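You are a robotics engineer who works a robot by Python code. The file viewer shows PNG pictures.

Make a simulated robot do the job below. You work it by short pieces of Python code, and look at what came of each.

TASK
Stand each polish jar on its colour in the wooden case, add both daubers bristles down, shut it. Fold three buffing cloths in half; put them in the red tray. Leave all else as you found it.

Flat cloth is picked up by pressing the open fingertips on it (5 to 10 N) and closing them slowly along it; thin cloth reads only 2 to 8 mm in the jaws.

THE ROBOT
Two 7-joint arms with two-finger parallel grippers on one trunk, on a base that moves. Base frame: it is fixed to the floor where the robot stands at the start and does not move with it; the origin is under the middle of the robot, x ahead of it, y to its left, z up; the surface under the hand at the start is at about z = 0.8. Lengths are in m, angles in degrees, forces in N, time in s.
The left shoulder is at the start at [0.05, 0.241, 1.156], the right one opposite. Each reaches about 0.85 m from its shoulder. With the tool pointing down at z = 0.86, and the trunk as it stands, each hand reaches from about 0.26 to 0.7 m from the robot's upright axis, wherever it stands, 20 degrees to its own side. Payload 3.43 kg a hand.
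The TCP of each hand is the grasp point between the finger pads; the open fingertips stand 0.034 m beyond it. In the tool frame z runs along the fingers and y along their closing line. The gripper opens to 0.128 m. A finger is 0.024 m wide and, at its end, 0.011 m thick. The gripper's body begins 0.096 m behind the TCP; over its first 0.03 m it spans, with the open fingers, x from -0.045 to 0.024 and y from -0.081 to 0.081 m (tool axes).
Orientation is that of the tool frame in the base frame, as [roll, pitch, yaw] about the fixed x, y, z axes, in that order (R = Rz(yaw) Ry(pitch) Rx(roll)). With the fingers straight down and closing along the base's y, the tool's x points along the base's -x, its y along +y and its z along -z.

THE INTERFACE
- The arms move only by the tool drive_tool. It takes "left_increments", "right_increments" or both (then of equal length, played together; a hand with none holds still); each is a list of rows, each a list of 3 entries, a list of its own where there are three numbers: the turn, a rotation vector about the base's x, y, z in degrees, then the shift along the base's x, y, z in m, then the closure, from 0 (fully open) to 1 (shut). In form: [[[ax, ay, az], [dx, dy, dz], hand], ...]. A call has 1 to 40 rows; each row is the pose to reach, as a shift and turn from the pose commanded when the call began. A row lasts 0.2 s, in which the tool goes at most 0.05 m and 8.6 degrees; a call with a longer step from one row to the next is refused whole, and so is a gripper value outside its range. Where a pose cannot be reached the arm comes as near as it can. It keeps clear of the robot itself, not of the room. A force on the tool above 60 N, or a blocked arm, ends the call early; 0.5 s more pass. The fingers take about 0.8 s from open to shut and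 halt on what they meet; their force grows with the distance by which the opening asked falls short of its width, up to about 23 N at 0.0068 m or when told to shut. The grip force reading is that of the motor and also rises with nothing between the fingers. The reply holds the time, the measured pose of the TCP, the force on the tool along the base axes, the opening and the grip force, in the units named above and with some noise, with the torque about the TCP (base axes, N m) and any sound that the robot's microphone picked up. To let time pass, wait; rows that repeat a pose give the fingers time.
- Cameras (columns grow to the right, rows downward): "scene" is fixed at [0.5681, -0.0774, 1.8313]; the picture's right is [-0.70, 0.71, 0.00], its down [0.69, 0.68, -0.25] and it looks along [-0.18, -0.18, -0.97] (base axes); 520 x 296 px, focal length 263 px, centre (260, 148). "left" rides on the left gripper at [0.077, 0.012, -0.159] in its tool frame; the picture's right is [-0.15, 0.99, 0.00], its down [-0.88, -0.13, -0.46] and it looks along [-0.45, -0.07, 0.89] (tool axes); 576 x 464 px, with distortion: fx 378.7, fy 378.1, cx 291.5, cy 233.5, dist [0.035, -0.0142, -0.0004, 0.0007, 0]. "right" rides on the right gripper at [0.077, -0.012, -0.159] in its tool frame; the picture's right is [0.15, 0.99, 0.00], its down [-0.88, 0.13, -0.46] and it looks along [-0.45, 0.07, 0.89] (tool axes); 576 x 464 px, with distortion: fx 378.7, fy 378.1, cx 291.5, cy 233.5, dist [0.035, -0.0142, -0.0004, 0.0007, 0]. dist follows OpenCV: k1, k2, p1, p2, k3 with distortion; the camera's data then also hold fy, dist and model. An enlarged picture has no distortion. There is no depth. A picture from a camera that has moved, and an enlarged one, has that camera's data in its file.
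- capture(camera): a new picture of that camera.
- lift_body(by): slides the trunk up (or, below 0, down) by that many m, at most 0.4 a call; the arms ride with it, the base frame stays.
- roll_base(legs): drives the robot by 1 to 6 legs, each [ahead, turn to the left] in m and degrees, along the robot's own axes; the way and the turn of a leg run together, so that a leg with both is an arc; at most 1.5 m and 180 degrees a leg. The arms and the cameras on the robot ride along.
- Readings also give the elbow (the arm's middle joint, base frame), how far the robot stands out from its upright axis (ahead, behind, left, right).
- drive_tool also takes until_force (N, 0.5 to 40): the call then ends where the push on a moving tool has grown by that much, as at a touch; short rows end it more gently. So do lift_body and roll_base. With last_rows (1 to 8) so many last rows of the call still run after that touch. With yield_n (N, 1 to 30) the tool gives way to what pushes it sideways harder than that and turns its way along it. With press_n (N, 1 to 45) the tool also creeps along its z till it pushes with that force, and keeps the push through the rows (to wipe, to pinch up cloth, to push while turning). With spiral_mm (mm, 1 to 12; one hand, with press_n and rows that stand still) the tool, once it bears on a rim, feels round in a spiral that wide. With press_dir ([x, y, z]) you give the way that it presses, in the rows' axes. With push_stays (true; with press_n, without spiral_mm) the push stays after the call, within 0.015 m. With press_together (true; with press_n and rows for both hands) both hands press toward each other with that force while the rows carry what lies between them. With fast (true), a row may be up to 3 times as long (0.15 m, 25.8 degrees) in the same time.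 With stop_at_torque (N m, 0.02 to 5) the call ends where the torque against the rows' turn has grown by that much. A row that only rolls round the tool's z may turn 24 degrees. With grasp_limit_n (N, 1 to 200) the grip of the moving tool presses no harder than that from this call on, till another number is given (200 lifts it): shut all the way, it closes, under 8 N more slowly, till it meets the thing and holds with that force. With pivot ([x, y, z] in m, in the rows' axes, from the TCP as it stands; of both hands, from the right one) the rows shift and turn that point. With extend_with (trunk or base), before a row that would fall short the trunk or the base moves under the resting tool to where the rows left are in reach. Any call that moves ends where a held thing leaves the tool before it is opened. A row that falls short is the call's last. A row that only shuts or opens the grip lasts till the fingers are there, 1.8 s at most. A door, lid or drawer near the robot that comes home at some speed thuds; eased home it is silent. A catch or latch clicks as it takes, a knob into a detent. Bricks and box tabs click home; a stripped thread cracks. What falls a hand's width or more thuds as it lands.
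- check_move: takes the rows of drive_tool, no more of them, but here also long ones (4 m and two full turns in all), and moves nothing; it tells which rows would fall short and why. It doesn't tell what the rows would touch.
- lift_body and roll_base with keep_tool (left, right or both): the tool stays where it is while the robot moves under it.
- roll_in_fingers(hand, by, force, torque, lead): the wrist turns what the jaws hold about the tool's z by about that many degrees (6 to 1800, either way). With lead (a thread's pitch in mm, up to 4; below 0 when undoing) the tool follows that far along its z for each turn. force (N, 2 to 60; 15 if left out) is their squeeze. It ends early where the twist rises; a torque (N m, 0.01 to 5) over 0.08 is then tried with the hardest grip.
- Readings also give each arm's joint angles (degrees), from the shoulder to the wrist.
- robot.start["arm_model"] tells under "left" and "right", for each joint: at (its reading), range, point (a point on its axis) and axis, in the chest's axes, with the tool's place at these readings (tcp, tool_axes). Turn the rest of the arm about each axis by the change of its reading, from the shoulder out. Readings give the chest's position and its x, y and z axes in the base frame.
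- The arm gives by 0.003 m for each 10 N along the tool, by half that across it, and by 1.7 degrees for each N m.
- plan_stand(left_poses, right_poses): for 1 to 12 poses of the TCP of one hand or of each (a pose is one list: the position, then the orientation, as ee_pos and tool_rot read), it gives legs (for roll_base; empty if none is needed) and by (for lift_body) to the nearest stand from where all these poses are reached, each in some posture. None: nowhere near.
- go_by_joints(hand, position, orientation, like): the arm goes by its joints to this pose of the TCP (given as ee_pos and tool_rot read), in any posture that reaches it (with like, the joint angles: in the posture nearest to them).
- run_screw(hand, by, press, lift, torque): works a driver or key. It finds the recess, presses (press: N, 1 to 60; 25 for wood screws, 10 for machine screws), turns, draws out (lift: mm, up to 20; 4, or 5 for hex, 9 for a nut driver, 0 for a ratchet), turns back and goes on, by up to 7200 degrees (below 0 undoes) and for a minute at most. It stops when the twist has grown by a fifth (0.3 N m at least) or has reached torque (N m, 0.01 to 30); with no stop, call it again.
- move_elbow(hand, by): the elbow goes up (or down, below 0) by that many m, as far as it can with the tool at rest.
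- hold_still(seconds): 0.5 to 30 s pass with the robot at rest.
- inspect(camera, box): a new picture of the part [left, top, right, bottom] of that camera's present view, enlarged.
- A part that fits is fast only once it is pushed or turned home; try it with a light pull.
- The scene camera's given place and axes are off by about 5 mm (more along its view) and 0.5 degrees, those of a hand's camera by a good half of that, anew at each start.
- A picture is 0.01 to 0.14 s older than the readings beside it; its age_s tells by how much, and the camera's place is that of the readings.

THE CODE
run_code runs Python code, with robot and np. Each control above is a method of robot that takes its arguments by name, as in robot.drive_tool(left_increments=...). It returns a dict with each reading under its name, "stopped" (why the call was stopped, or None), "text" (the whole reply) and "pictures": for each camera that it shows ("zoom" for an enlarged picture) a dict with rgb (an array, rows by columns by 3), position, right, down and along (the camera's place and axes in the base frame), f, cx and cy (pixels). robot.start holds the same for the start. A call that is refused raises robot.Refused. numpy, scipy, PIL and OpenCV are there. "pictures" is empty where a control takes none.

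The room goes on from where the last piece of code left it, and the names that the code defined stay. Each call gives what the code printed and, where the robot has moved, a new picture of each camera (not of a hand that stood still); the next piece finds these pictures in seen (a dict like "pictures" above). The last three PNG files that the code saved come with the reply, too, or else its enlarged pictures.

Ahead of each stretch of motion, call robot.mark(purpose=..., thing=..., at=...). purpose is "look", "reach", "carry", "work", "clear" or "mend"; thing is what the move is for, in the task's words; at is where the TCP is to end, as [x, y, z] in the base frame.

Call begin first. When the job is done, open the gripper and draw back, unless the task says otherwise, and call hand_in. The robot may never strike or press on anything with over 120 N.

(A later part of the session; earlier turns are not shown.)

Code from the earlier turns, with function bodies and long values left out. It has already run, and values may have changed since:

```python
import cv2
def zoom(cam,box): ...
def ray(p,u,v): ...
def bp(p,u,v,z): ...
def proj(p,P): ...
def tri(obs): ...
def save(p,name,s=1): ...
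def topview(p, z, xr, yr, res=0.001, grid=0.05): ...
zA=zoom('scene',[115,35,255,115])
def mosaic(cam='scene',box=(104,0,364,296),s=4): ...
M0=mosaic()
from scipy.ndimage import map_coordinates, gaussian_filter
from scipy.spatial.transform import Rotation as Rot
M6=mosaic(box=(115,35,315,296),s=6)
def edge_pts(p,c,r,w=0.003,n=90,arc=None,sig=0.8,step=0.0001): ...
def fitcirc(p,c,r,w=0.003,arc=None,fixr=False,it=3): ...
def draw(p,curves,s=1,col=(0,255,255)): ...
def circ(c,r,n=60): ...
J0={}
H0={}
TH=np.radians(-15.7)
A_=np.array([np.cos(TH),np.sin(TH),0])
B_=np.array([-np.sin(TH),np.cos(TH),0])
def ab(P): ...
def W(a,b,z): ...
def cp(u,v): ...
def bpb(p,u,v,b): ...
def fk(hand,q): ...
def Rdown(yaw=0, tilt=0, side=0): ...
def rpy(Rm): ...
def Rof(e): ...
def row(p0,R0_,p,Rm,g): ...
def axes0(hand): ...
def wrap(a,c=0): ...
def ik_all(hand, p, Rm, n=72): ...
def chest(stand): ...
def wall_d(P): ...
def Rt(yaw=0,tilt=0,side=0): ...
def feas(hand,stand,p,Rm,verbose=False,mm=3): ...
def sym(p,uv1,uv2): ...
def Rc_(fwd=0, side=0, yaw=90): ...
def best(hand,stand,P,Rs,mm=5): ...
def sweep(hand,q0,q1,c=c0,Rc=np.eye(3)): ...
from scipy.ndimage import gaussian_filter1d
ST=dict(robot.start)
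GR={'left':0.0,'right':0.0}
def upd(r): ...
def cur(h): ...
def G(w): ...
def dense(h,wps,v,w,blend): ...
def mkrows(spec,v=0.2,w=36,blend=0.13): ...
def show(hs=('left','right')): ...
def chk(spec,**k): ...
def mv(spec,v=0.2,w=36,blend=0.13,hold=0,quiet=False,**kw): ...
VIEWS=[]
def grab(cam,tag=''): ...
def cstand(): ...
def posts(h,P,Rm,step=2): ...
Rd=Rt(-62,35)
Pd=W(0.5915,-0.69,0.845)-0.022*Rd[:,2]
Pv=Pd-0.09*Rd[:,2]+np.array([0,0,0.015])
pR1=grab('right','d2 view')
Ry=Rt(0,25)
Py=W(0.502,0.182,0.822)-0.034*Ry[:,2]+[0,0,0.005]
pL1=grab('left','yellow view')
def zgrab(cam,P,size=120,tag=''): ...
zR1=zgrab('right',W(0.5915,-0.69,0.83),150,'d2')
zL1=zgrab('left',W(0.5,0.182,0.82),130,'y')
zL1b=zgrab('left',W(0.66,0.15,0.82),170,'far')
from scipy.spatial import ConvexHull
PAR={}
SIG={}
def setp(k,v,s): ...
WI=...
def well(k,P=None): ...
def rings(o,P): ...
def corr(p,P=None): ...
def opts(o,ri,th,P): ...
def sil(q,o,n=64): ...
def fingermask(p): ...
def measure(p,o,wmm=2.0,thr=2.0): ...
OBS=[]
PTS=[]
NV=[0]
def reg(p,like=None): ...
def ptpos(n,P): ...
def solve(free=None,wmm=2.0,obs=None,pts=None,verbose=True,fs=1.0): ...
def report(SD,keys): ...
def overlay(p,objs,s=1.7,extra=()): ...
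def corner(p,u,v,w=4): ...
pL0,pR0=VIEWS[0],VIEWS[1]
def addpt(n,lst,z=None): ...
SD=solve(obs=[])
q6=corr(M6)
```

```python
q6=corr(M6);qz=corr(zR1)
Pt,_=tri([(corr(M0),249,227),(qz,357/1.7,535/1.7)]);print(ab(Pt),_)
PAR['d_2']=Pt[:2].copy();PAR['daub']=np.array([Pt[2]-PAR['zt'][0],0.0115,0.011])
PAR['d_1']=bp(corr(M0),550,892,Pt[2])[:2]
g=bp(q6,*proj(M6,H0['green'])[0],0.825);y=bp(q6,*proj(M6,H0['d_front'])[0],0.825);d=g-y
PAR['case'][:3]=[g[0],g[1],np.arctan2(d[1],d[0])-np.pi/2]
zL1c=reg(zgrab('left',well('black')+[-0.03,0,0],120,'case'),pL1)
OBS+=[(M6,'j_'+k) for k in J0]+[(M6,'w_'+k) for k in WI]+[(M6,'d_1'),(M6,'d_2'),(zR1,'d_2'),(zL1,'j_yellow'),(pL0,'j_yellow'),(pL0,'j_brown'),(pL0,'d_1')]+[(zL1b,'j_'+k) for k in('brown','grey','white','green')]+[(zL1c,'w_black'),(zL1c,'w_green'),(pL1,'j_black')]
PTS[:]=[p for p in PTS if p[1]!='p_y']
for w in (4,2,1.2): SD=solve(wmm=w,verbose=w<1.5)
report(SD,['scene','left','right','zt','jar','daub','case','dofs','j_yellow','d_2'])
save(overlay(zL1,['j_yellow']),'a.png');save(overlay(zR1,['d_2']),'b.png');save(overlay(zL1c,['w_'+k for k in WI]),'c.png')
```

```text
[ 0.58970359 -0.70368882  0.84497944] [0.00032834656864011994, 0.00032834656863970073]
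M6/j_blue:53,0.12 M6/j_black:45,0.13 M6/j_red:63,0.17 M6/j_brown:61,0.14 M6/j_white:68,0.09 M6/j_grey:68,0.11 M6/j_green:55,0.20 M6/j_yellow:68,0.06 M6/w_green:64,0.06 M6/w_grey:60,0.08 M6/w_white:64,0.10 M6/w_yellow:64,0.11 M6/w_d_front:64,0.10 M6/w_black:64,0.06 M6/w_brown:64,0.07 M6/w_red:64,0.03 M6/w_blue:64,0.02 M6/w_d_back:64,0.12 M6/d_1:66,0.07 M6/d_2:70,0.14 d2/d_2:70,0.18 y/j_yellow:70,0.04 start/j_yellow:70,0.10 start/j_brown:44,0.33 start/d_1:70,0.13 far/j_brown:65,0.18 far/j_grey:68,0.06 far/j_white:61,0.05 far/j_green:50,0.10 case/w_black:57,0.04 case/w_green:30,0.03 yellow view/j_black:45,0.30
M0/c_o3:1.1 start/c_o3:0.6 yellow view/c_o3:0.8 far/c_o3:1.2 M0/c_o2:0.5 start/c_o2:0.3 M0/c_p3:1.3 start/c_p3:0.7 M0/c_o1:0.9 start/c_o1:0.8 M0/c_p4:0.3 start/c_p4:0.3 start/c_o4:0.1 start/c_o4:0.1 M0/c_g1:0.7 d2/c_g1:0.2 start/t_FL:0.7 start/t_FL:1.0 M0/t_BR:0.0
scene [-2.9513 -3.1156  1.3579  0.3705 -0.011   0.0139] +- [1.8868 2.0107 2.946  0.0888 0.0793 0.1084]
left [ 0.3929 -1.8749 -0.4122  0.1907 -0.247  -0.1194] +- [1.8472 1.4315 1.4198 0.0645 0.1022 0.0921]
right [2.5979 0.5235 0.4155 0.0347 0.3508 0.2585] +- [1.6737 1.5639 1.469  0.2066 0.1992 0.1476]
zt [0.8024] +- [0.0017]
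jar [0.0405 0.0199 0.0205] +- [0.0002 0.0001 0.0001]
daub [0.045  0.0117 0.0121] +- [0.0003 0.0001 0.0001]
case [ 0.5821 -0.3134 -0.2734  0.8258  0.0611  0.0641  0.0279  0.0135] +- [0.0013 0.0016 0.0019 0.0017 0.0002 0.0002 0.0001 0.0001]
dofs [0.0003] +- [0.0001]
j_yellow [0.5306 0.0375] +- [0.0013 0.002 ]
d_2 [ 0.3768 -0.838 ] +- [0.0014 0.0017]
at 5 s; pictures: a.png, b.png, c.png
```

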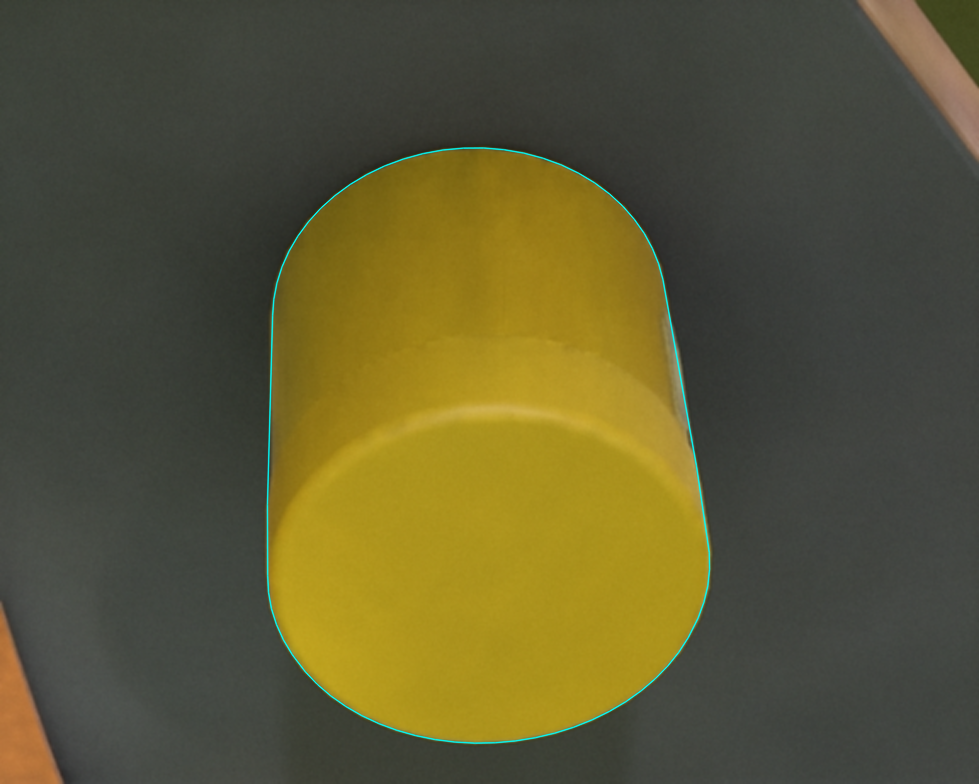

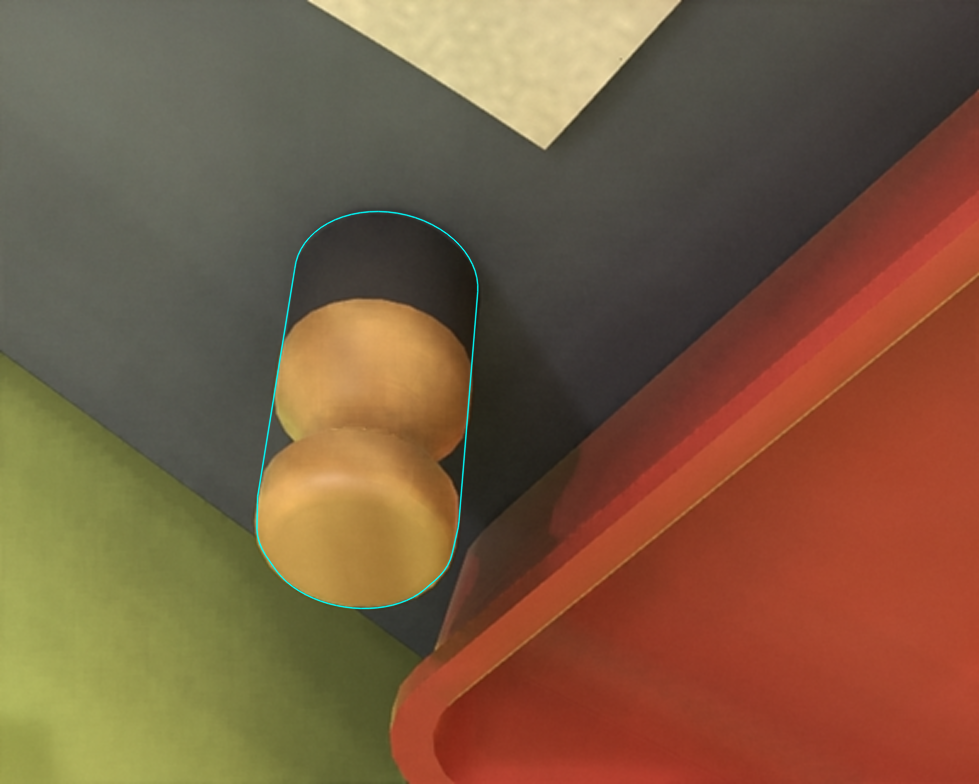

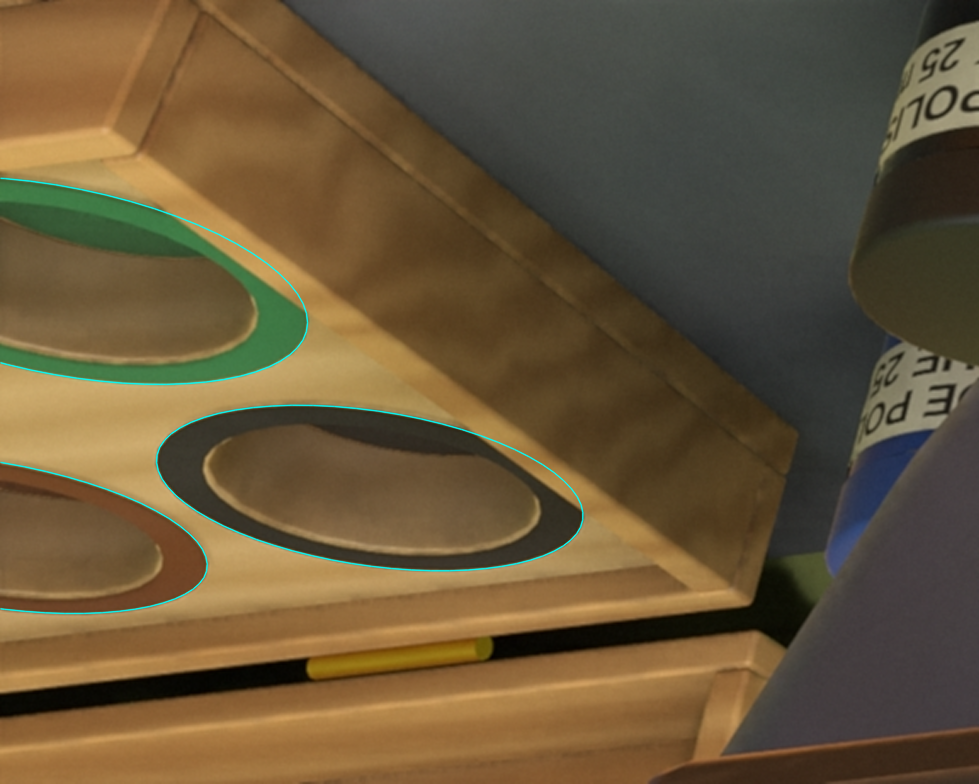

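```python
def tool2w(h,pt): p,Rm=cur(h);return p+np.array(pt)@Rm.T
ims=[];FZ={}
for h in('left','right'):
    w=ST[h+'_grip_width'];rowi=[]
    for s in(-1,1):
        z=zgrab(h,tool2w(h,[0,s*(w/2+0.003),0.025]),96,'fing');FZ[h,s]=z
        box=tool2w(h,[[0.012,s*w/2,0],[0.012,s*w/2,0.034],[-0.012,s*w/2,0.034],[-0.012,s*w/2,0]])
        box2=tool2w(h,[[0.012,s*w/2,0.034],[0.012,s*(w/2+0.011),0.034],[0.012,s*(w/2+0.011),0.0]])
        rowi.append(overlay(z,[],1,[box,box2]))
    ims.append(np.hstack(rowi))
save(np.vstack(ims),'a.png')
q6=corr(M6);qc=corr(zL1c)
print('case BL top',ab(tri([(q6,*cp(603,935)),(qc,750/1.7,604/1.7)])[0]),'FL top',ab(tri([(q6,*cp(933,762)),(qc,106/1.7,132/1.7)])[0]))
print('case BL bottom',ab(bp(qc,796/1.7,433/1.7,PAR['zt'][0])))
o=ab(bp(qc,796/1.7,433/1.7,PAR['zt'][0]));print('BL top by b',ab(bpb(qc,750/1.7,604/1.7,o[1])))
ex=[]
for k in('green','black'):
    c=well(k);ex+=[circ(c,0.0215),circ(c-[0,0,0.018],0.0215)]
save(overlay(zL1c,[],1.7,ex),'b.png')
zR1b=reg(zgrab('right',W(0.68,-0.68,0.82),330,'tray'),pR1);save(zR1b,'c.png',1.7)
```

```text
case BL top [ 0.74787999 -0.10576345  0.83162788] FL top [ 0.60385816 -0.10289339  0.83296351]
case BL bottom [ 0.74765291 -0.10577884  0.80243824]
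BL top by b [ 0.748104   -0.10577884  0.83154296]
at 5 s; pictures: a.png, b.png, c.png
```

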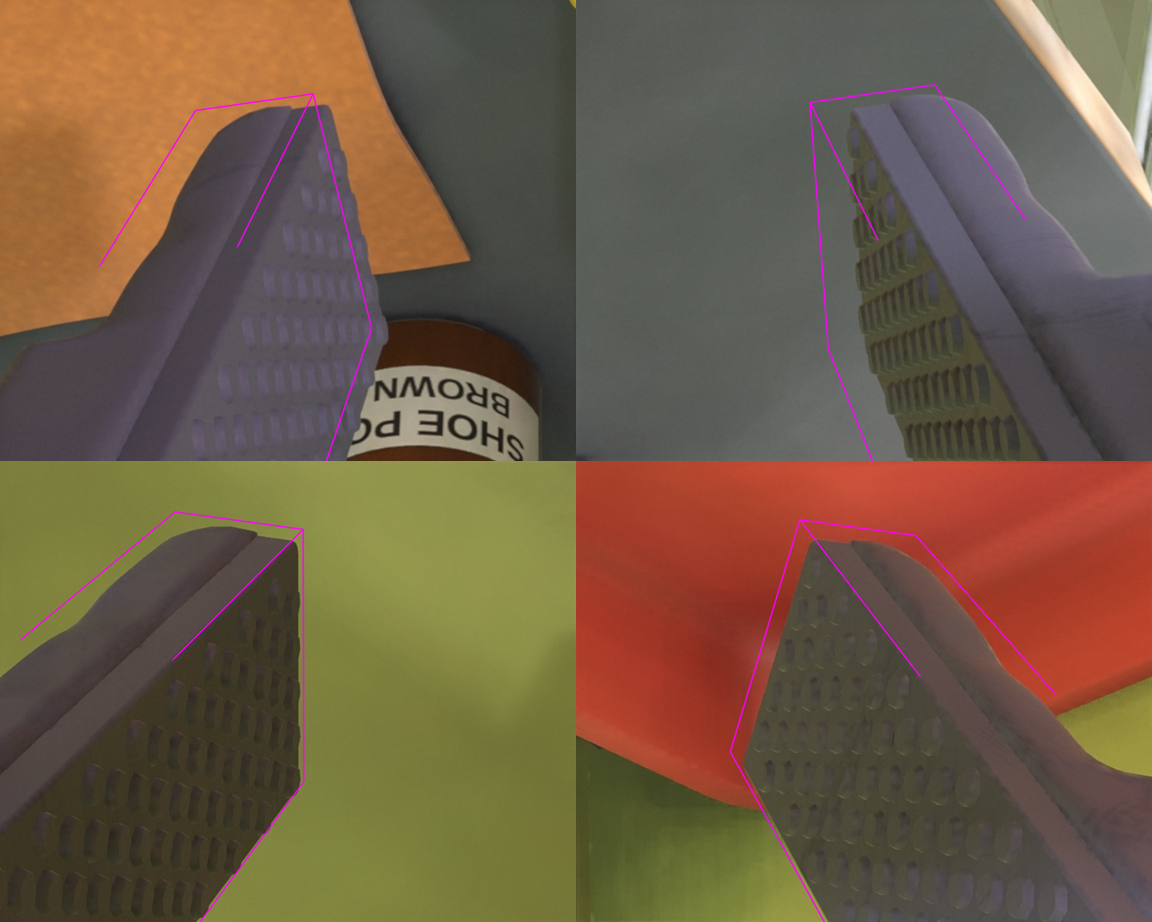

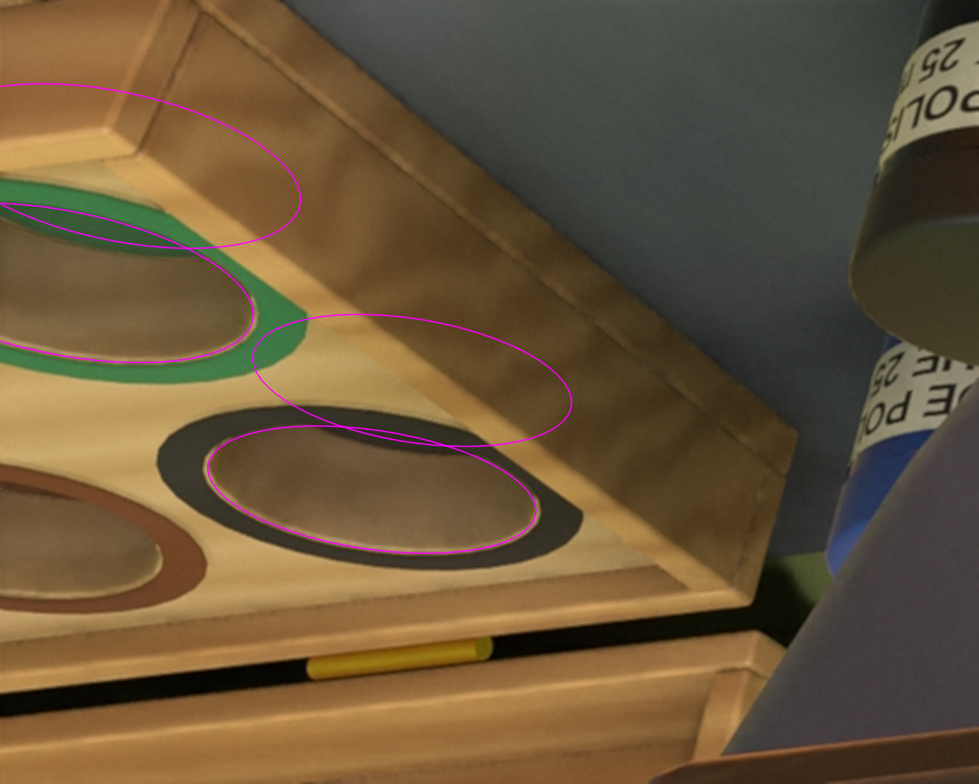

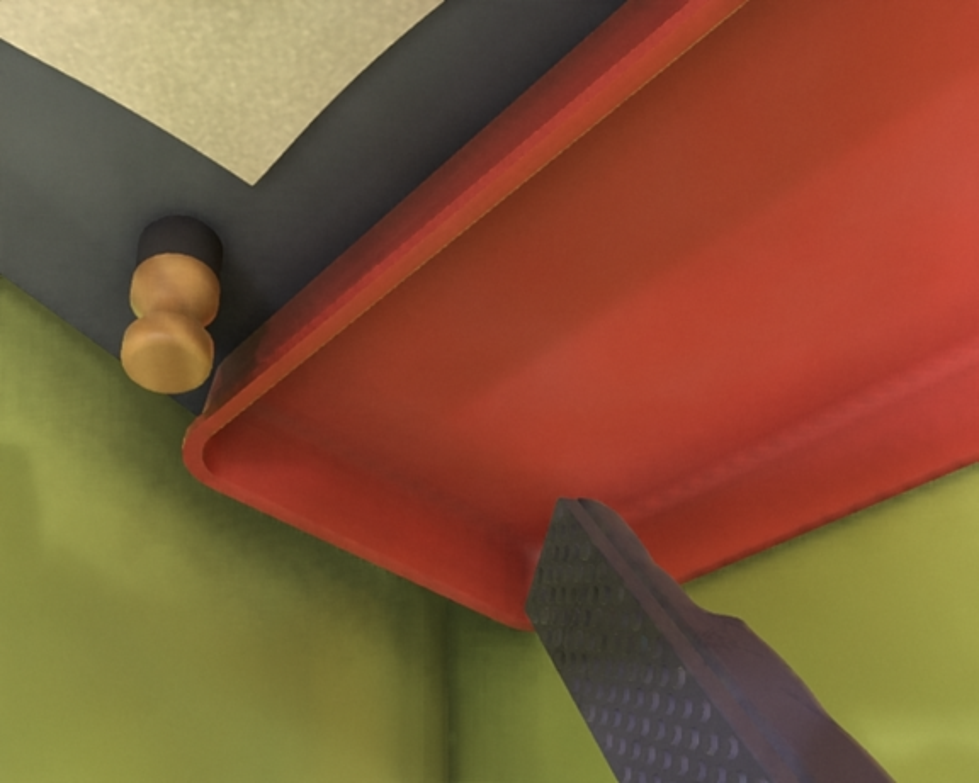

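```python
setp('fing',[0.0115,0.0003,0.0337],[0.0007,0.0005,0.0006])
_old=ptpos
def ptpos(n,P):
    if isinstance(n,tuple):
        _,sx,sy,w=n;f=P['fing'];return np.array([sx*f[0],sy*(w/2+f[1]),f[2]])
    v=P[n];return v if len(v)==3 else np.array([v[0],v[1],P['zt'][0]+(0.0015 if n.startswith('c_') else 0)])
def intool(p):
    q={k:v for k,v in p.items() if k!='vid'};Rm=p['Rt']
    q['position']=Rm.T@(np.array(p['position'])-p['tcp'])
    for k in('right','down','along'): q[k]=Rm.T@np.array(p[k])
    return q
fp={('left',-1):((328,106),(385,335)),('left',1):((276,108),(296,350)),('right',-1):((297,81),(301,325)),('right',1):((236,80),(167,306))}
for (h,s),(n_,f2) in fp.items():
    t=intool(FZ[h,s]);w=ST[h+'_grip_width'];print(h,t['position'].round(4),t['along'].round(4))
    PTS.append((t,('f',1,s,w),*n_,3.));PTS.append((t,('f',-1,s,w),*f2,5. if h=='right' else 8.))
SD=solve(wmm=1.2);report(SD,['scene','left','right','zt','jar','daub','case','fing','j_yellow','d_2'])
zt=PAR['zt'][0];q0=corr(M0);qb=corr(zR1b);q6=corr(M6);qz=corr(zR1)
def planehit(p,uv,P0,n): o,d=ray(p,*uv);return o+d*((P0-o)@n)/(d@n)
# tray front rim, inner top edge: a line along b seen from two cameras
zAq=dict(zA);zAq['cam']='scene';zAq=corr(zAq)
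for z in(0.83,0.84,0.85):
    print(z,[ab(bp(qb,u/1.7,v/1.7,z)).round(4) for u,v in((222,430),(745,2))],[ab(bp(zAq,u/2,v/2,z)).round(4) for u,v in((322,160),(505,515))])
print('tray foot',[ab(bp(qb,u/1.7,v/1.7,zt)).round(4) for u,v in((220,365),(622,2))])
print('right table edge',[ab(bp(qb,u/1.7,v/1.7,zt)).round(4) for u,v in((2,276),(195,413))])
print('wall corner',ab(tri([(qb,447/1.7,620/1.7)]+[(q0,40,240)])[0]))
print('dauber2',ab([*PAR['d_2'],0]))
for n,uv in dict(backL=(498,1183),backM=(328,815),backR=(60,265),FR=(467,153)).items(): print('table',n,ab(bp(q0,*uv,zt)).round(4))
```

```text
left [ 0.0753  0.012  -0.1601] [-0.4502 -0.0664  0.8906]
left [ 0.0753  0.012  -0.1601] [-0.4502 -0.0664  0.8906]
right [ 0.0766 -0.0125 -0.1595] [-0.4496  0.0671  0.8907]
right [ 0.0766 -0.0125 -0.1595] [-0.4496  0.0671  0.8907]
M6/j_blue:52,0.09 M6/j_black:49,0.18 M6/j_red:62,0.18 M6/j_brown:63,0.16 M6/j_white:68,0.09 M6/j_grey:68,0.11 M6/j_green:53,0.23 M6/j_yellow:68,0.04 M6/w_green:64,0.06 M6/w_grey:60,0.04 M6/w_white:64,0.11 M6/w_yellow:64,0.12 M6/w_d_front:64,0.07 M6/w_black:64,0.06 M6/w_brown:64,0.08 M6/w_red:64,0.03 M6/w_blue:64,0.02 M6/w_d_back:64,0.13 M6/d_1:66,0.11 M6/d_2:70,0.13 d2/d_2:70,0.19 y/j_yellow:70,0.04 start/j_yellow:70,0.13 start/j_brown:43,0.33 start/d_1:70,0.13 far/j_brown:64,0.17 far/j_grey:68,0.06 far/j_white:61,0.05 far/j_green:50,0.08 case/w_black:57,0.03 case/w_green:30,0.03 yellow view/j_black:46,0.32
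M0/c_o3:1.1 start/c_o3:0.6 yellow view/c_o3:0.8 far/c_o3:1.2 M0/c_o2:0.6 start/c_o2:0.3 M0/c_p3:1.5 start/c_p3:0.8 M0/c_o1:1.1 start/c_o1:1.1 M0/c_p4:0.6 start/c_p4:0.6 start/c_o4:0.4 start/c_o4:0.4 M0/c_g1:0.6 d2/c_g1:0.2 start/t_FL:0.6 start/t_FL:0.8 M0/t_BR:0.0 fing/('f', 1, -1, 0.0743):1.8 fing/('f', -1, -1, 0.0743):1.7 fing/('f', 1, 1, 0.0743):2.0 fing/('f', -1, 1, 0.0743):5.2 fing/('f', 1, -1, 0.128):1.8 fing/('f', -1, -1, 0.128):4.0 fing/('f', 1, 1, 0.128):2.5 fing/('f', -1, 1, 0.128):3.4
scene [-3.4643e+00 -4.2191e+00  5.3913e+00  3.7410e-01 -5.0000e-03  4.3700e-02] +- [1.5714 1.718  1.1315 0.0865 0.0758 0.0521]
left [-2.0251 -2.3524  0.7435  0.2037 -0.2658 -0.0898] +- [0.3104 0.4094 0.9657 0.0629 0.0693 0.0628]
right [ 2.8251 -0.4999  0.3512  0.0392  0.2055  0.1267] +- [0.6549 0.7045 0.8712 0.1674 0.1582 0.0987]
zt [0.8021] +- [0.0011]
jar [0.0404 0.0199 0.0204] +- [0.0001 0.0001 0.    ]
daub [0.0448 0.0117 0.0121] +- [0.0002 0.0001 0.0001]
case [ 0.5808 -0.3146 -0.2739  0.8253  0.061   0.0639  0.0279  0.0135] +- [0.0007 0.0007 0.001  0.0011 0.0001 0.0001 0.     0.0001]
fing [0.0117 0.0008 0.0336] +- [0.0002 0.0002 0.0006]
j_yellow [0.5297 0.0353] +- [0.0008 0.0004]
d_2 [ 0.3758 -0.8375] +- [0.0006 0.0013]
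0.83 [array([ 0.626 , -0.7339,  0.83  ]), array([ 0.6248, -0.5617,  0.83  ])] [array([ 0.618 , -0.7304,  0.83  ]), array([ 0.6211, -0.4744,  0.83  ])]
0.84 [array([ 0.619 , -0.7227,  0.84  ]), array([ 0.6178, -0.5588,  0.84  ])] [array([ 0.6175, -0.7223,  0.84  ]), array([ 0.6205, -0.4689,  0.84  ])]
0.85 [array([ 0.6119, -0.7116,  0.85  ]), array([ 0.6108, -0.5559,  0.85  ])] [array([ 0.617 , -0.7143,  0.85  ]), array([ 0.62  , -0.4634,  0.85  ])]
tray foot [array([ 0.6257, -0.7381,  0.8021]), array([ 0.6241, -0.5855,  0.8021])]
right table edge [array([ 0.5539, -0.7476,  0.8021]), array([ 0.6333, -0.7635,  0.8021])]
wall corner [ 0.79660326 -0.81715446  0.80791261]
dauber2 [ 0.58840803 -0.70455425  0.        ]
table backL [0.794  0.2466 0.8021]
table backM [ 0.7876 -0.1129  0.8021]
table backR [ 0.789  -0.7937  0.8021]
table FR [ 0.3345 -0.7004  0.8021]
at 5 s; pictures: none, as the robot has not moved
```

```python
def wall_d(P):
    q=np.atleast_2d(P);return (q@B_+0.6317+0.2053*(q@A_))/np.hypot(1,0.2053)
print('floor line',[wall_d(bp(q0,*uv,0)).round(4) for uv in((622,404),(690,385),(965,303))])
zS=zgrab('scene',W(0.6,-0.70,0.83),40,'s')
zW=zgrab('right',W(0.795,-0.81,0.83),150,'w')
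save(zW,'c.png',1.5)
ex=[np.array([W(a,b,z) for b in(-0.73,-0.6)]) for a,z in((0.613,0.84),(0.619,0.84))]
save(overlay(zR1,['d_2'],1.7,ex),'a.png')
save(overlay(zAq_:=dict(zA,cam='scene'),['d_2'],2,ex),'b.png')
```

```text
floor line [array([-0.009]), array([-0.0065]), array([-0.0063])]
at 5 s; pictures: c.png, a.png, b.png
```

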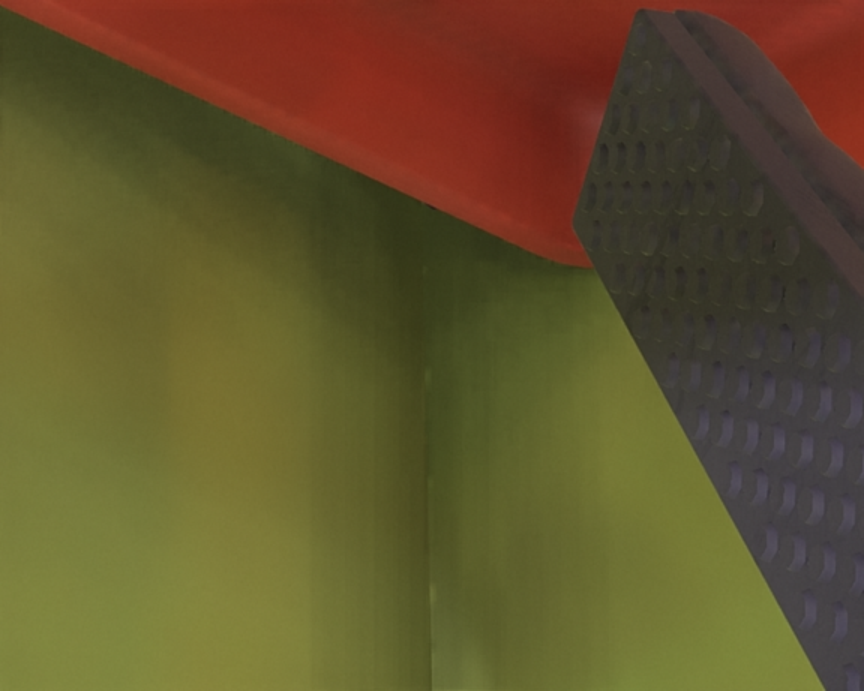

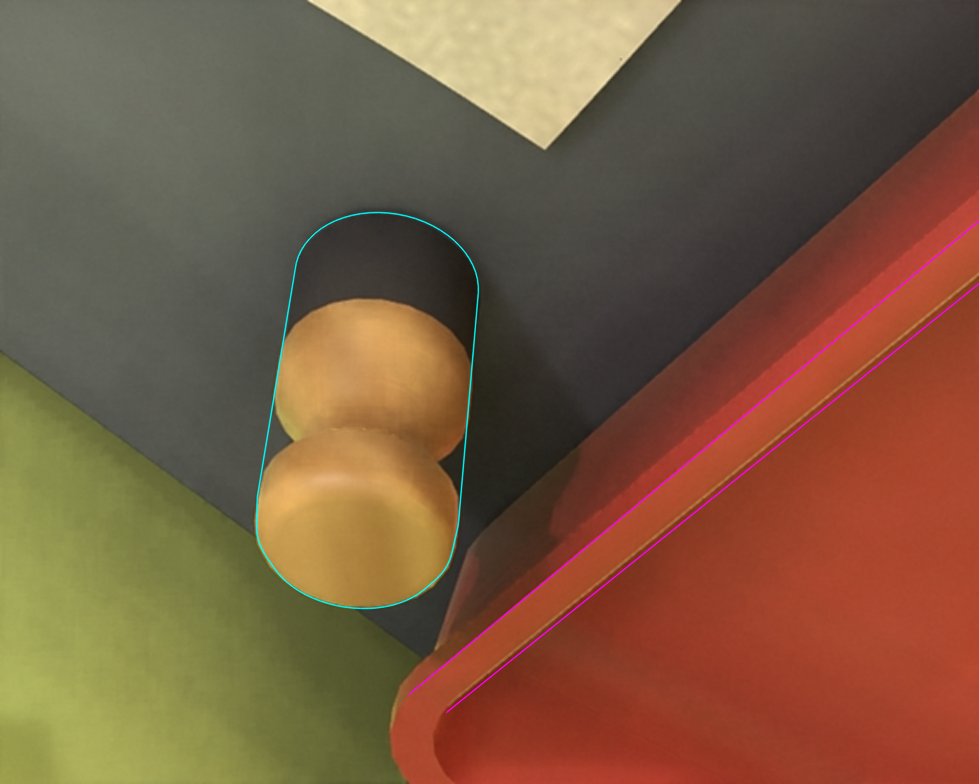

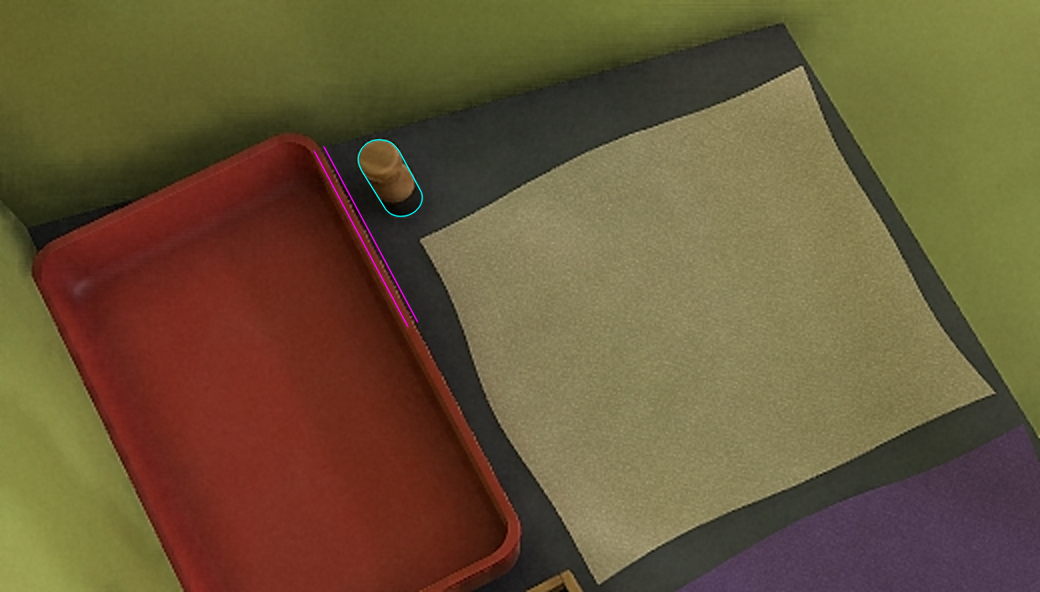

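```python
def handpts(h,w):
    P=[]
    for s in(-1,1):
        for z,t in((0.034,0.011),(0.02,0.013),(0.0,0.017),(-0.05,0.022),(-0.095,0.022)):
            for x in(-0.012,0.012):
                for y in(w/2,w/2+t): P.append([x,s*min(y,0.081),z])
        for z in(-0.096,-0.126,-0.16):
            for x in(-0.024,0.024): P.append([x,s*0.081,z])
            P.append([-0.045,s*0.025,z])
        for x,z in((0.105,-0.15),(0.115,-0.19),(0.06,-0.135)): P.append([x,s*0.02+(0.012 if h=='left' else -0.012),z])
    for t in np.linspace(0,2*np.pi,12,endpoint=False):
        for r_,z in((0.05,-0.18),(0.06,-0.236),(0.04,-0.28)): P.append([r_*np.cos(t),r_*np.sin(t),z])
    return np.array(P)
def hw(h,P,Rm,w): return P+handpts(h,w)@Rm.T
def fwd(Rm): f=Rm[:,2].copy();f[2]=0;return f/np.linalg.norm(f)
def jar_pose(xy,zb,Rm): return np.array([xy[0],xy[1],zb+0.0285])+0.0025*fwd(Rm)-0.034*Rm[:,2]
def daub_pose(xy,zb,Rm): return np.array([xy[0],xy[1],zb+0.0375])+0.0075*Rm[:,2]-0.034*Rm[:,2]
Rd=Rt(-45,45);Pd=daub_pose(PAR['d_2'],zt,Rd)
H=hw('right',Pd,Rd,0.031);print('wall',wall_d(H).min()+0.006,'lowest',H[:,2].min()-zt)
posts('right',Pd,Rd,3)
Py=jar_pose(PAR['j_yellow'],zt,Ry)
spec={'right':[(Pd-0.035*Rd[:,2]+[0,0,0.004],Rd,G(0.031),0.12),(Pd,Rd,None,0.05)],'left':[(Py-0.03*Ry[:,2],Ry,G(0.056),0.12),(Py,Ry,None,0.05)]}
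r=chk(spec)
if 'short' not in r['text']:
    robot.mark(purpose='reach',thing='dauber and yellow polish jar',at=[float(x) for x in Pd])
    mv(spec);print((cur('right')[0]-Pd).round(4),(cur('left')[0]-Py).round(4))
    zR2=reg(zgrab('right',np.array([*PAR['d_2'],0.83]),170,'d2 at'));zL2=reg(zgrab('left',np.array([*PAR['j_yellow'],0.825]),190,'y at'))
    save(overlay(zR2,['d_2'],1.5),'a.png');save(overlay(zL2,['j_yellow'],1.5),'b.png')
```

```text
wall 0.02325245806676851 lowest 0.023711417766862253
d 0.511
   [  -1.   49.   38.   74. -159.   63. -155.] [ 0.19 -0.45  0.96] [0.22]
   [ 52.  22.  82.  74. 154.  61. 146.] [ 0.36 -0.29  0.99] [0.41]
   [ 62.  22.  91.  74. 147.  56. 137.] [ 0.39 -0.28  1.02] [0.42]
   [ 71.  23.  99.  74. 141.  51. 128.] [ 0.4  -0.28  1.06] [0.43]
   [ 81.  25. 107.  74. 135.  45. 118.] [ 0.41 -0.29  1.11] [0.42]
   [ 90.  28. 115.  74. 130.  38. 109.] [ 0.41 -0.3   1.15] [0.41]
   [ 99.  32. 123.  74. 126.  31.  99.] [ 0.4  -0.32  1.18] [0.38]
   [107.  38. 130.  74. 125.  23.  87.] [ 0.39 -0.35  1.21] [0.35]
   [116.  44. 137.  74. 128.  16.  71.] [ 0.37 -0.38  1.24] [0.32]
   [124.  51. 143.  74. 147.  10.  40.] [ 0.34 -0.41  1.25] [0.28]
   [ -41.   77.   30.   74. -135.   45. -121.] [ 0.17 -0.52  1.1 ] [0.15]
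   [ -26.   69.   28.   74. -140.   51. -131.] [ 0.17 -0.51  1.06] [0.15]
   [ -16.   62.   30.   74. -147.   56. -140.] [ 0.17 -0.49  1.02] [0.17]
   [  -7.   54.   35.   74. -154.   61. -149.] [ 0.18 -0.47  0.98] [0.2]
check: every row is in reach
t 7.0 stopped None base [0.0002, 0.0022, -0.0] chest z 1.1562
  right ab [ 0.575  -0.6916  0.8585] rot [179.9, 45.0, 119.0] F [-0.2, 0.0, 3.3] w 0.0308 0.1 q [-17.3, 62.8, 29.6, 74.1, -145.7, 55.6, -138.2] elb [ 0.17 -0.49  1.02] wall 0.17
  left ab [0.4887 0.177  0.8613] rot [179.7, 25.1, 164.1] F [-0.4, -2.9, 0.4] w 0.0572 0.0 q [84.7, 24.0, -98.4, 100.8, -120.4, 70.0, -112.0] elb [0.23 0.43 1.13] wall 1.08
  >> ["left joints allow a turn about the tool's z of: [70.0, -320.0]", "right joints allow a turn about the tool's z of: [330.0, -50.0]"]
[-0.0002 -0.0002  0.0002] [ 0.0002 -0.0004 -0.0001]
at 7 s; pictures: scene, right, left, a.png, b.png
```

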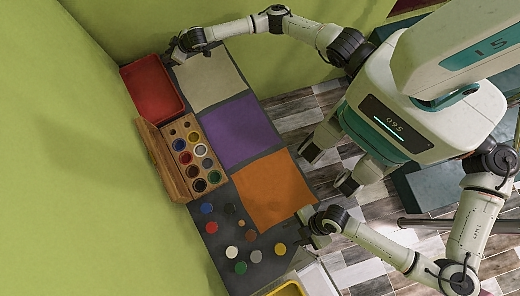

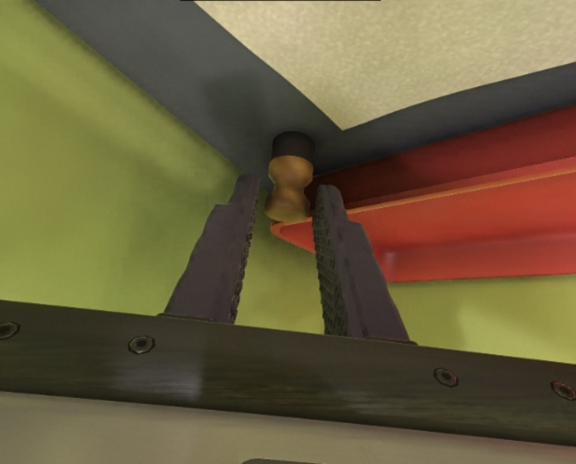

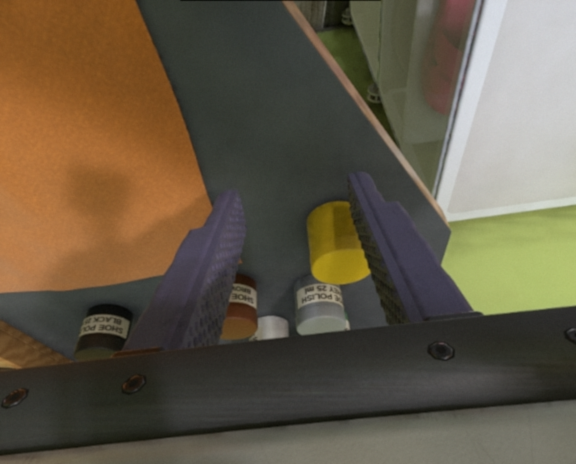

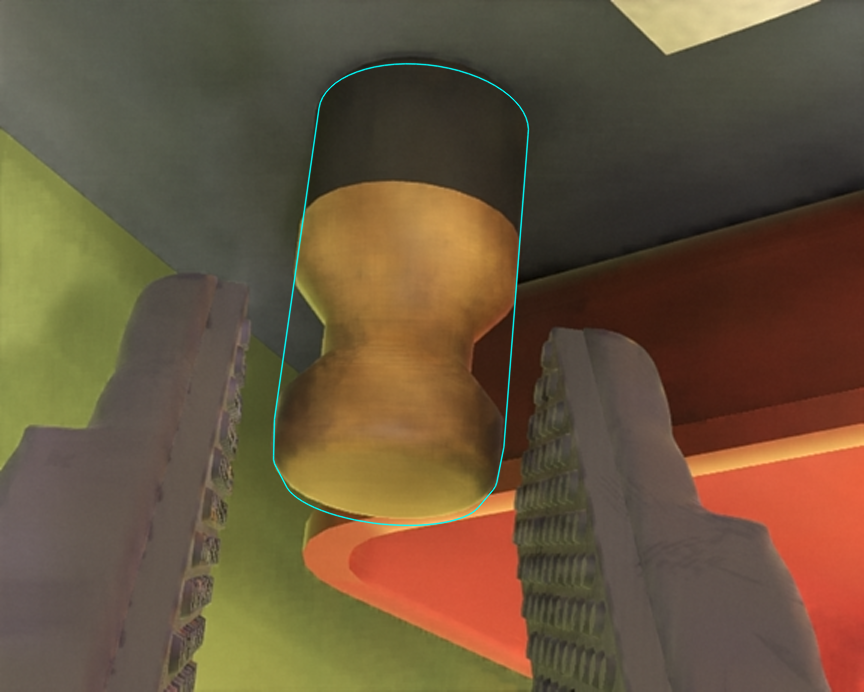

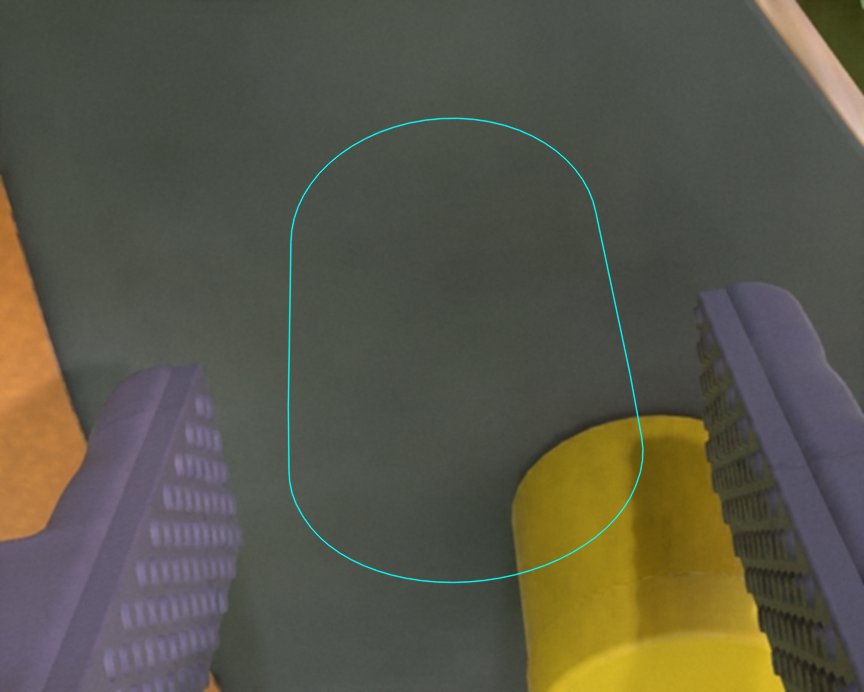

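```python
print(r['text'][-300:])
zS1=zgrab('scene',W(0.63,0.1,0.84),150,'s1');save(overlay(zS1,['j_'+k for k in J0]+['d_1'],2),'a.png')
OBS[:]=[(p,o if o!='j_yellow' else 'j_yellow0') for p,o in OBS];setp('j_yellow0',PAR['j_yellow'],0.03)
qs=corr(zS1);rgb=zS1['rgb'].astype(int)
m=(rgb[...,0]>130)&(rgb[...,1]>110)&(rgb[...,2]<60)&(np.abs(rgb[...,0]-rgb[...,1])<45)
n,lab,stt,cen=cv2.connectedComponentsWithStats(m.astype(np.uint8))
for i in range(1,n):
    if stt[i,4]>200: print(stt[i],ab(bp(qs,*(cen[i]+0.5),zt+0.035)))
```

```text
every row is in reach
[ 353  193   39   42 1268] [0.55854489 0.20026434 0.83706351]
at 7 s; pictures: a.png
```

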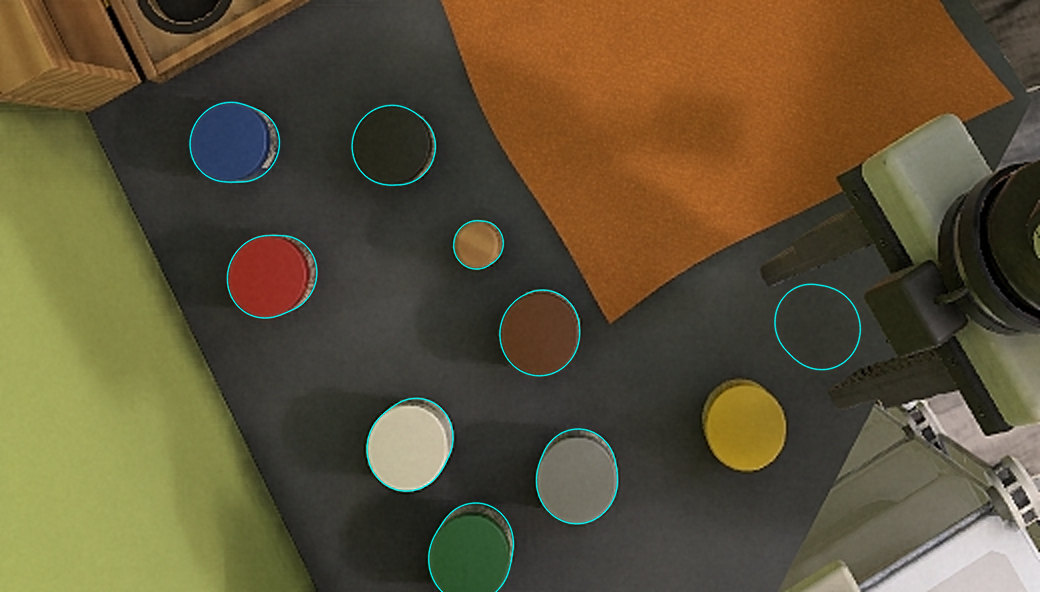

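```python
PAR['j_yellow']=W(0.5585,0.2003,0)[:2];SIG['j_yellow']=(PAR['j_yellow'].copy(),np.array([0.03,0.03]))
zL2b=reg(zgrab('left',np.array([*PAR['j_yellow'],0.825]),150,'y2'),zL2);zS1['cam']='scene'
ob=[(zS1,'j_yellow'),(zL2b,'j_yellow')]
for w in(3,1.5): solve(free=['j_yellow'],obs=ob,pts=[],wmm=w)
print(ab([*PAR['j_yellow'],0]))
Ry=Rt(21,25);Py=jar_pose(PAR['j_yellow'],zt,Ry)
robot.mark(purpose='mend',thing='yellow polish jar',at=[float(x) for x in Py])
mv({'left':[(Py-0.038*fwd(Ry)+[0,0,0.003],Ry,G(0.062),0.1),(Py,Ry,None,0.07)],'right':[(None,None,G(0.019)),(None,None,None)]})
print((cur('left')[0]-Py).round(4))
zL3=reg(zgrab('left',np.array([*PAR['j_yellow'],0.825]),190,'y at'));save(overlay(zL3,['j_yellow'],1.5),'b.png')
zR3=zgrab('right',np.array([*PAR['d_2'],0.83]),170,'d2 held');save(overlay(zR3,['d_2'],1.5),'a.png')
```

```text
s1/j_yellow:60,0.12 y2/j_yellow:69,0.09
s1/j_yellow:68,0.11 y2/j_yellow:66,0.07
[0.55824612 0.19995074 0.        ]
t 8.9 stopped None base [0.0002, 0.0022, -0.0] chest z 1.1562
  left ab [0.5472 0.1958 0.8616] rot [-179.8, 24.9, -174.5] F [-0.3, -3.1, -1.3] w 0.0623 0.1 q [84.0, 14.5, -96.4, 82.2, -119.4, 75.3, -101.1] elb [0.26 0.38 1.12] wall 1.05
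  right ab [ 0.5748 -0.6913  0.8585] rot [-180.0, 45.1, 119.1] F [-0.4, 0.1, 5.5] w 0.0229 12.1 q [-17.4, 62.7, 29.6, 74.2, -146.0, 55.5, -138.0] elb [ 0.17 -0.49  1.02] wall 0.17
  >> ["left joints allow a turn about the tool's z of: [70.0, -300.0]", "right joints allow a turn about the tool's z of: [330.0, -50.0]"]
[0.0001 0.0001 0.0002]
at 9 s; pictures: scene, right, left, b.png, a.png
```

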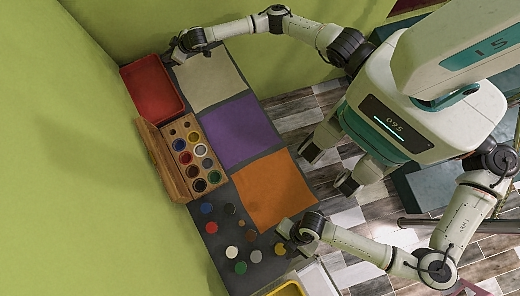

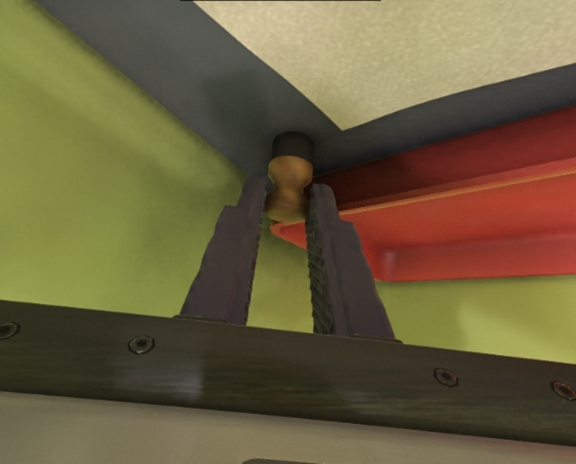

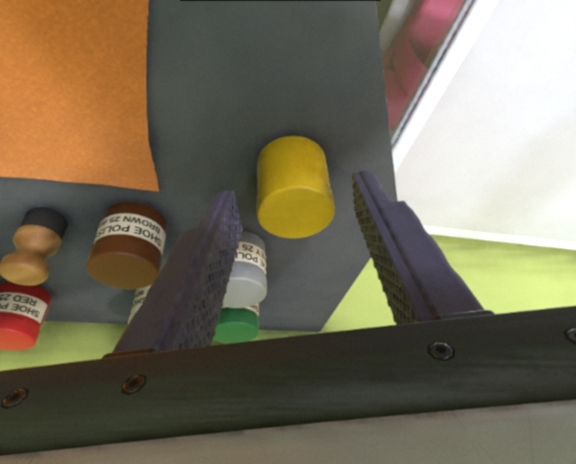

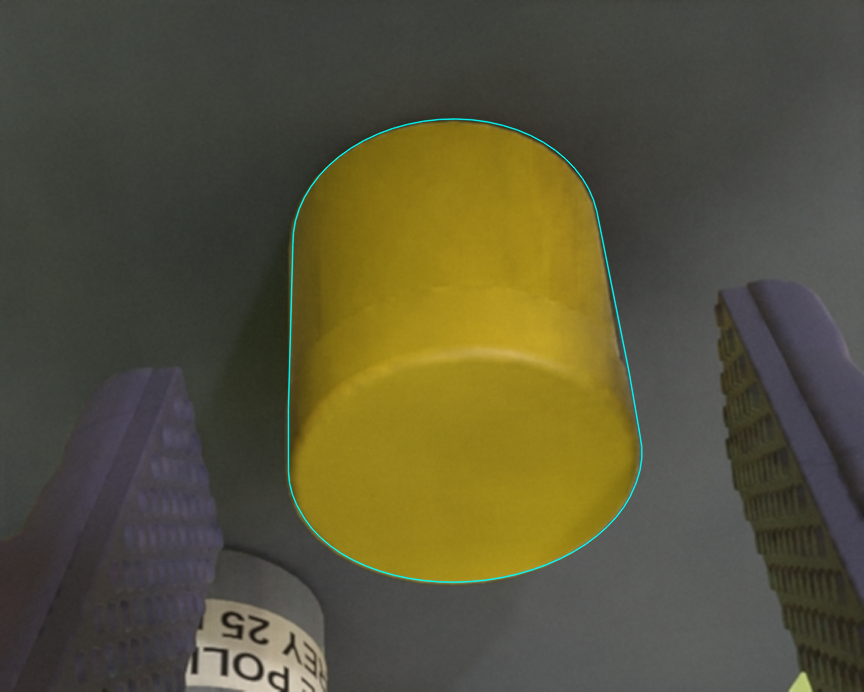

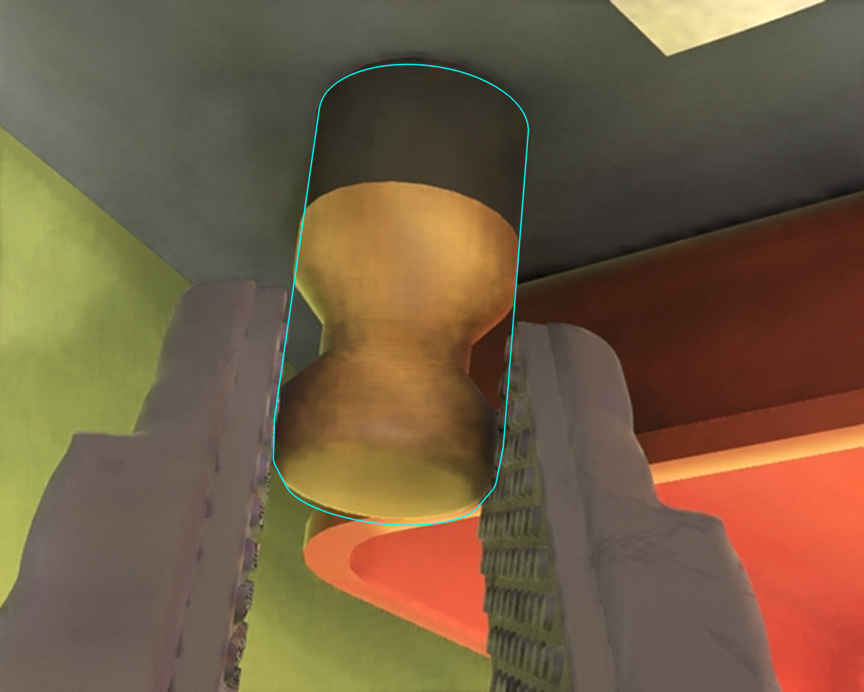

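```python
OBS+=[(zS1,'j_yellow'),(zL2b,'j_yellow'),(zL3,'j_yellow'),(zR2,'d_2')]
HELD={}
def intoolpt(h,P): p,Rm=cur(h);return Rm.T@(np.array(P)-p)
HELD['right']=intoolpt('right',[*PAR['d_2'],zt])
robot.mark(purpose='reach',thing='yellow polish jar',at=[float(x) for x in Py])
def grip(h,w,n=1,**kw):
    r=upd(robot.drive_tool(**{h+'_increments':[[[0,0,0],[0,0,0],G(w)]]*n},**kw));GR[h]=G(w);print('grip',h,ST[h+'_grip_width'],ST[h+'_grip_force'],'t',ST['t']);return r
grip('left',0.0355)
HELD['left']=intoolpt('left',[*PAR['j_yellow'],zt]);print(HELD)
pl,Rl=cur('left');pr,Rr=cur('right')
PLw=np.array([0.545,-0.025,0.935]);RLw=Rdown(4,25);PRw=np.array([0.49,-0.27,0.925]);RRw=Rdown(5,45)
spec={'left':[(pl+[0,0,0.05],None,None,0.1),(PLw,RLw,None)],'right':[(pr+[0,0,0.045]-0.025*fwd(Rr),None,None,0.1),(PRw,RRw,None,0.23)]}
r=chk(spec)
if 'short' not in r['text'] and ST['left_grip_width']>0.036:
    robot.mark(purpose='carry',thing='yellow polish jar and dauber',at=[float(x) for x in PLw])
    mv(spec);print(ST['stands out'],ST['right_elbow'])
```

```text
grip left 0.0398 13.7 t 9.9
{'right': array([0.02660384, 0.00033131, 0.05325605]), 'left': array([ 0.01442553, -0.00018885,  0.05894362])}
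check: every row is in reach
t 13.8 stopped None base [0.0002, 0.0022, -0.0] chest z 1.1562
  left ab [0.532  0.1232 0.9347] rot [-179.9, 24.8, -176.0] F [0.4, -2.5, -0.5] w 0.0398 13.3 q [90.8, 6.4, -92.3, 83.6, -113.6, 84.3, -97.2] elb [0.28 0.34 1.16] wall 1.01
  right ab [ 0.5454 -0.127   0.9249] rot [-179.9, 45.0, -174.8] F [0.2, -2.1, 2.2] w 0.0229 12.1 q [20.0, 54.7, -23.1, 131.9, -146.1, 78.6, -137.9] elb [ 0.26 -0.44  0.99] wall 0.24
  >> ["left joints allow a turn about the tool's z of: [80.0, -300.0]", "right joints allow a turn about the tool's z of: [350.0, -50.0]"]
[0.57, 0.28, 0.31, 0.56] [0.131, -0.49, 0.988]
at 14 s; pictures: scene, right, left
```

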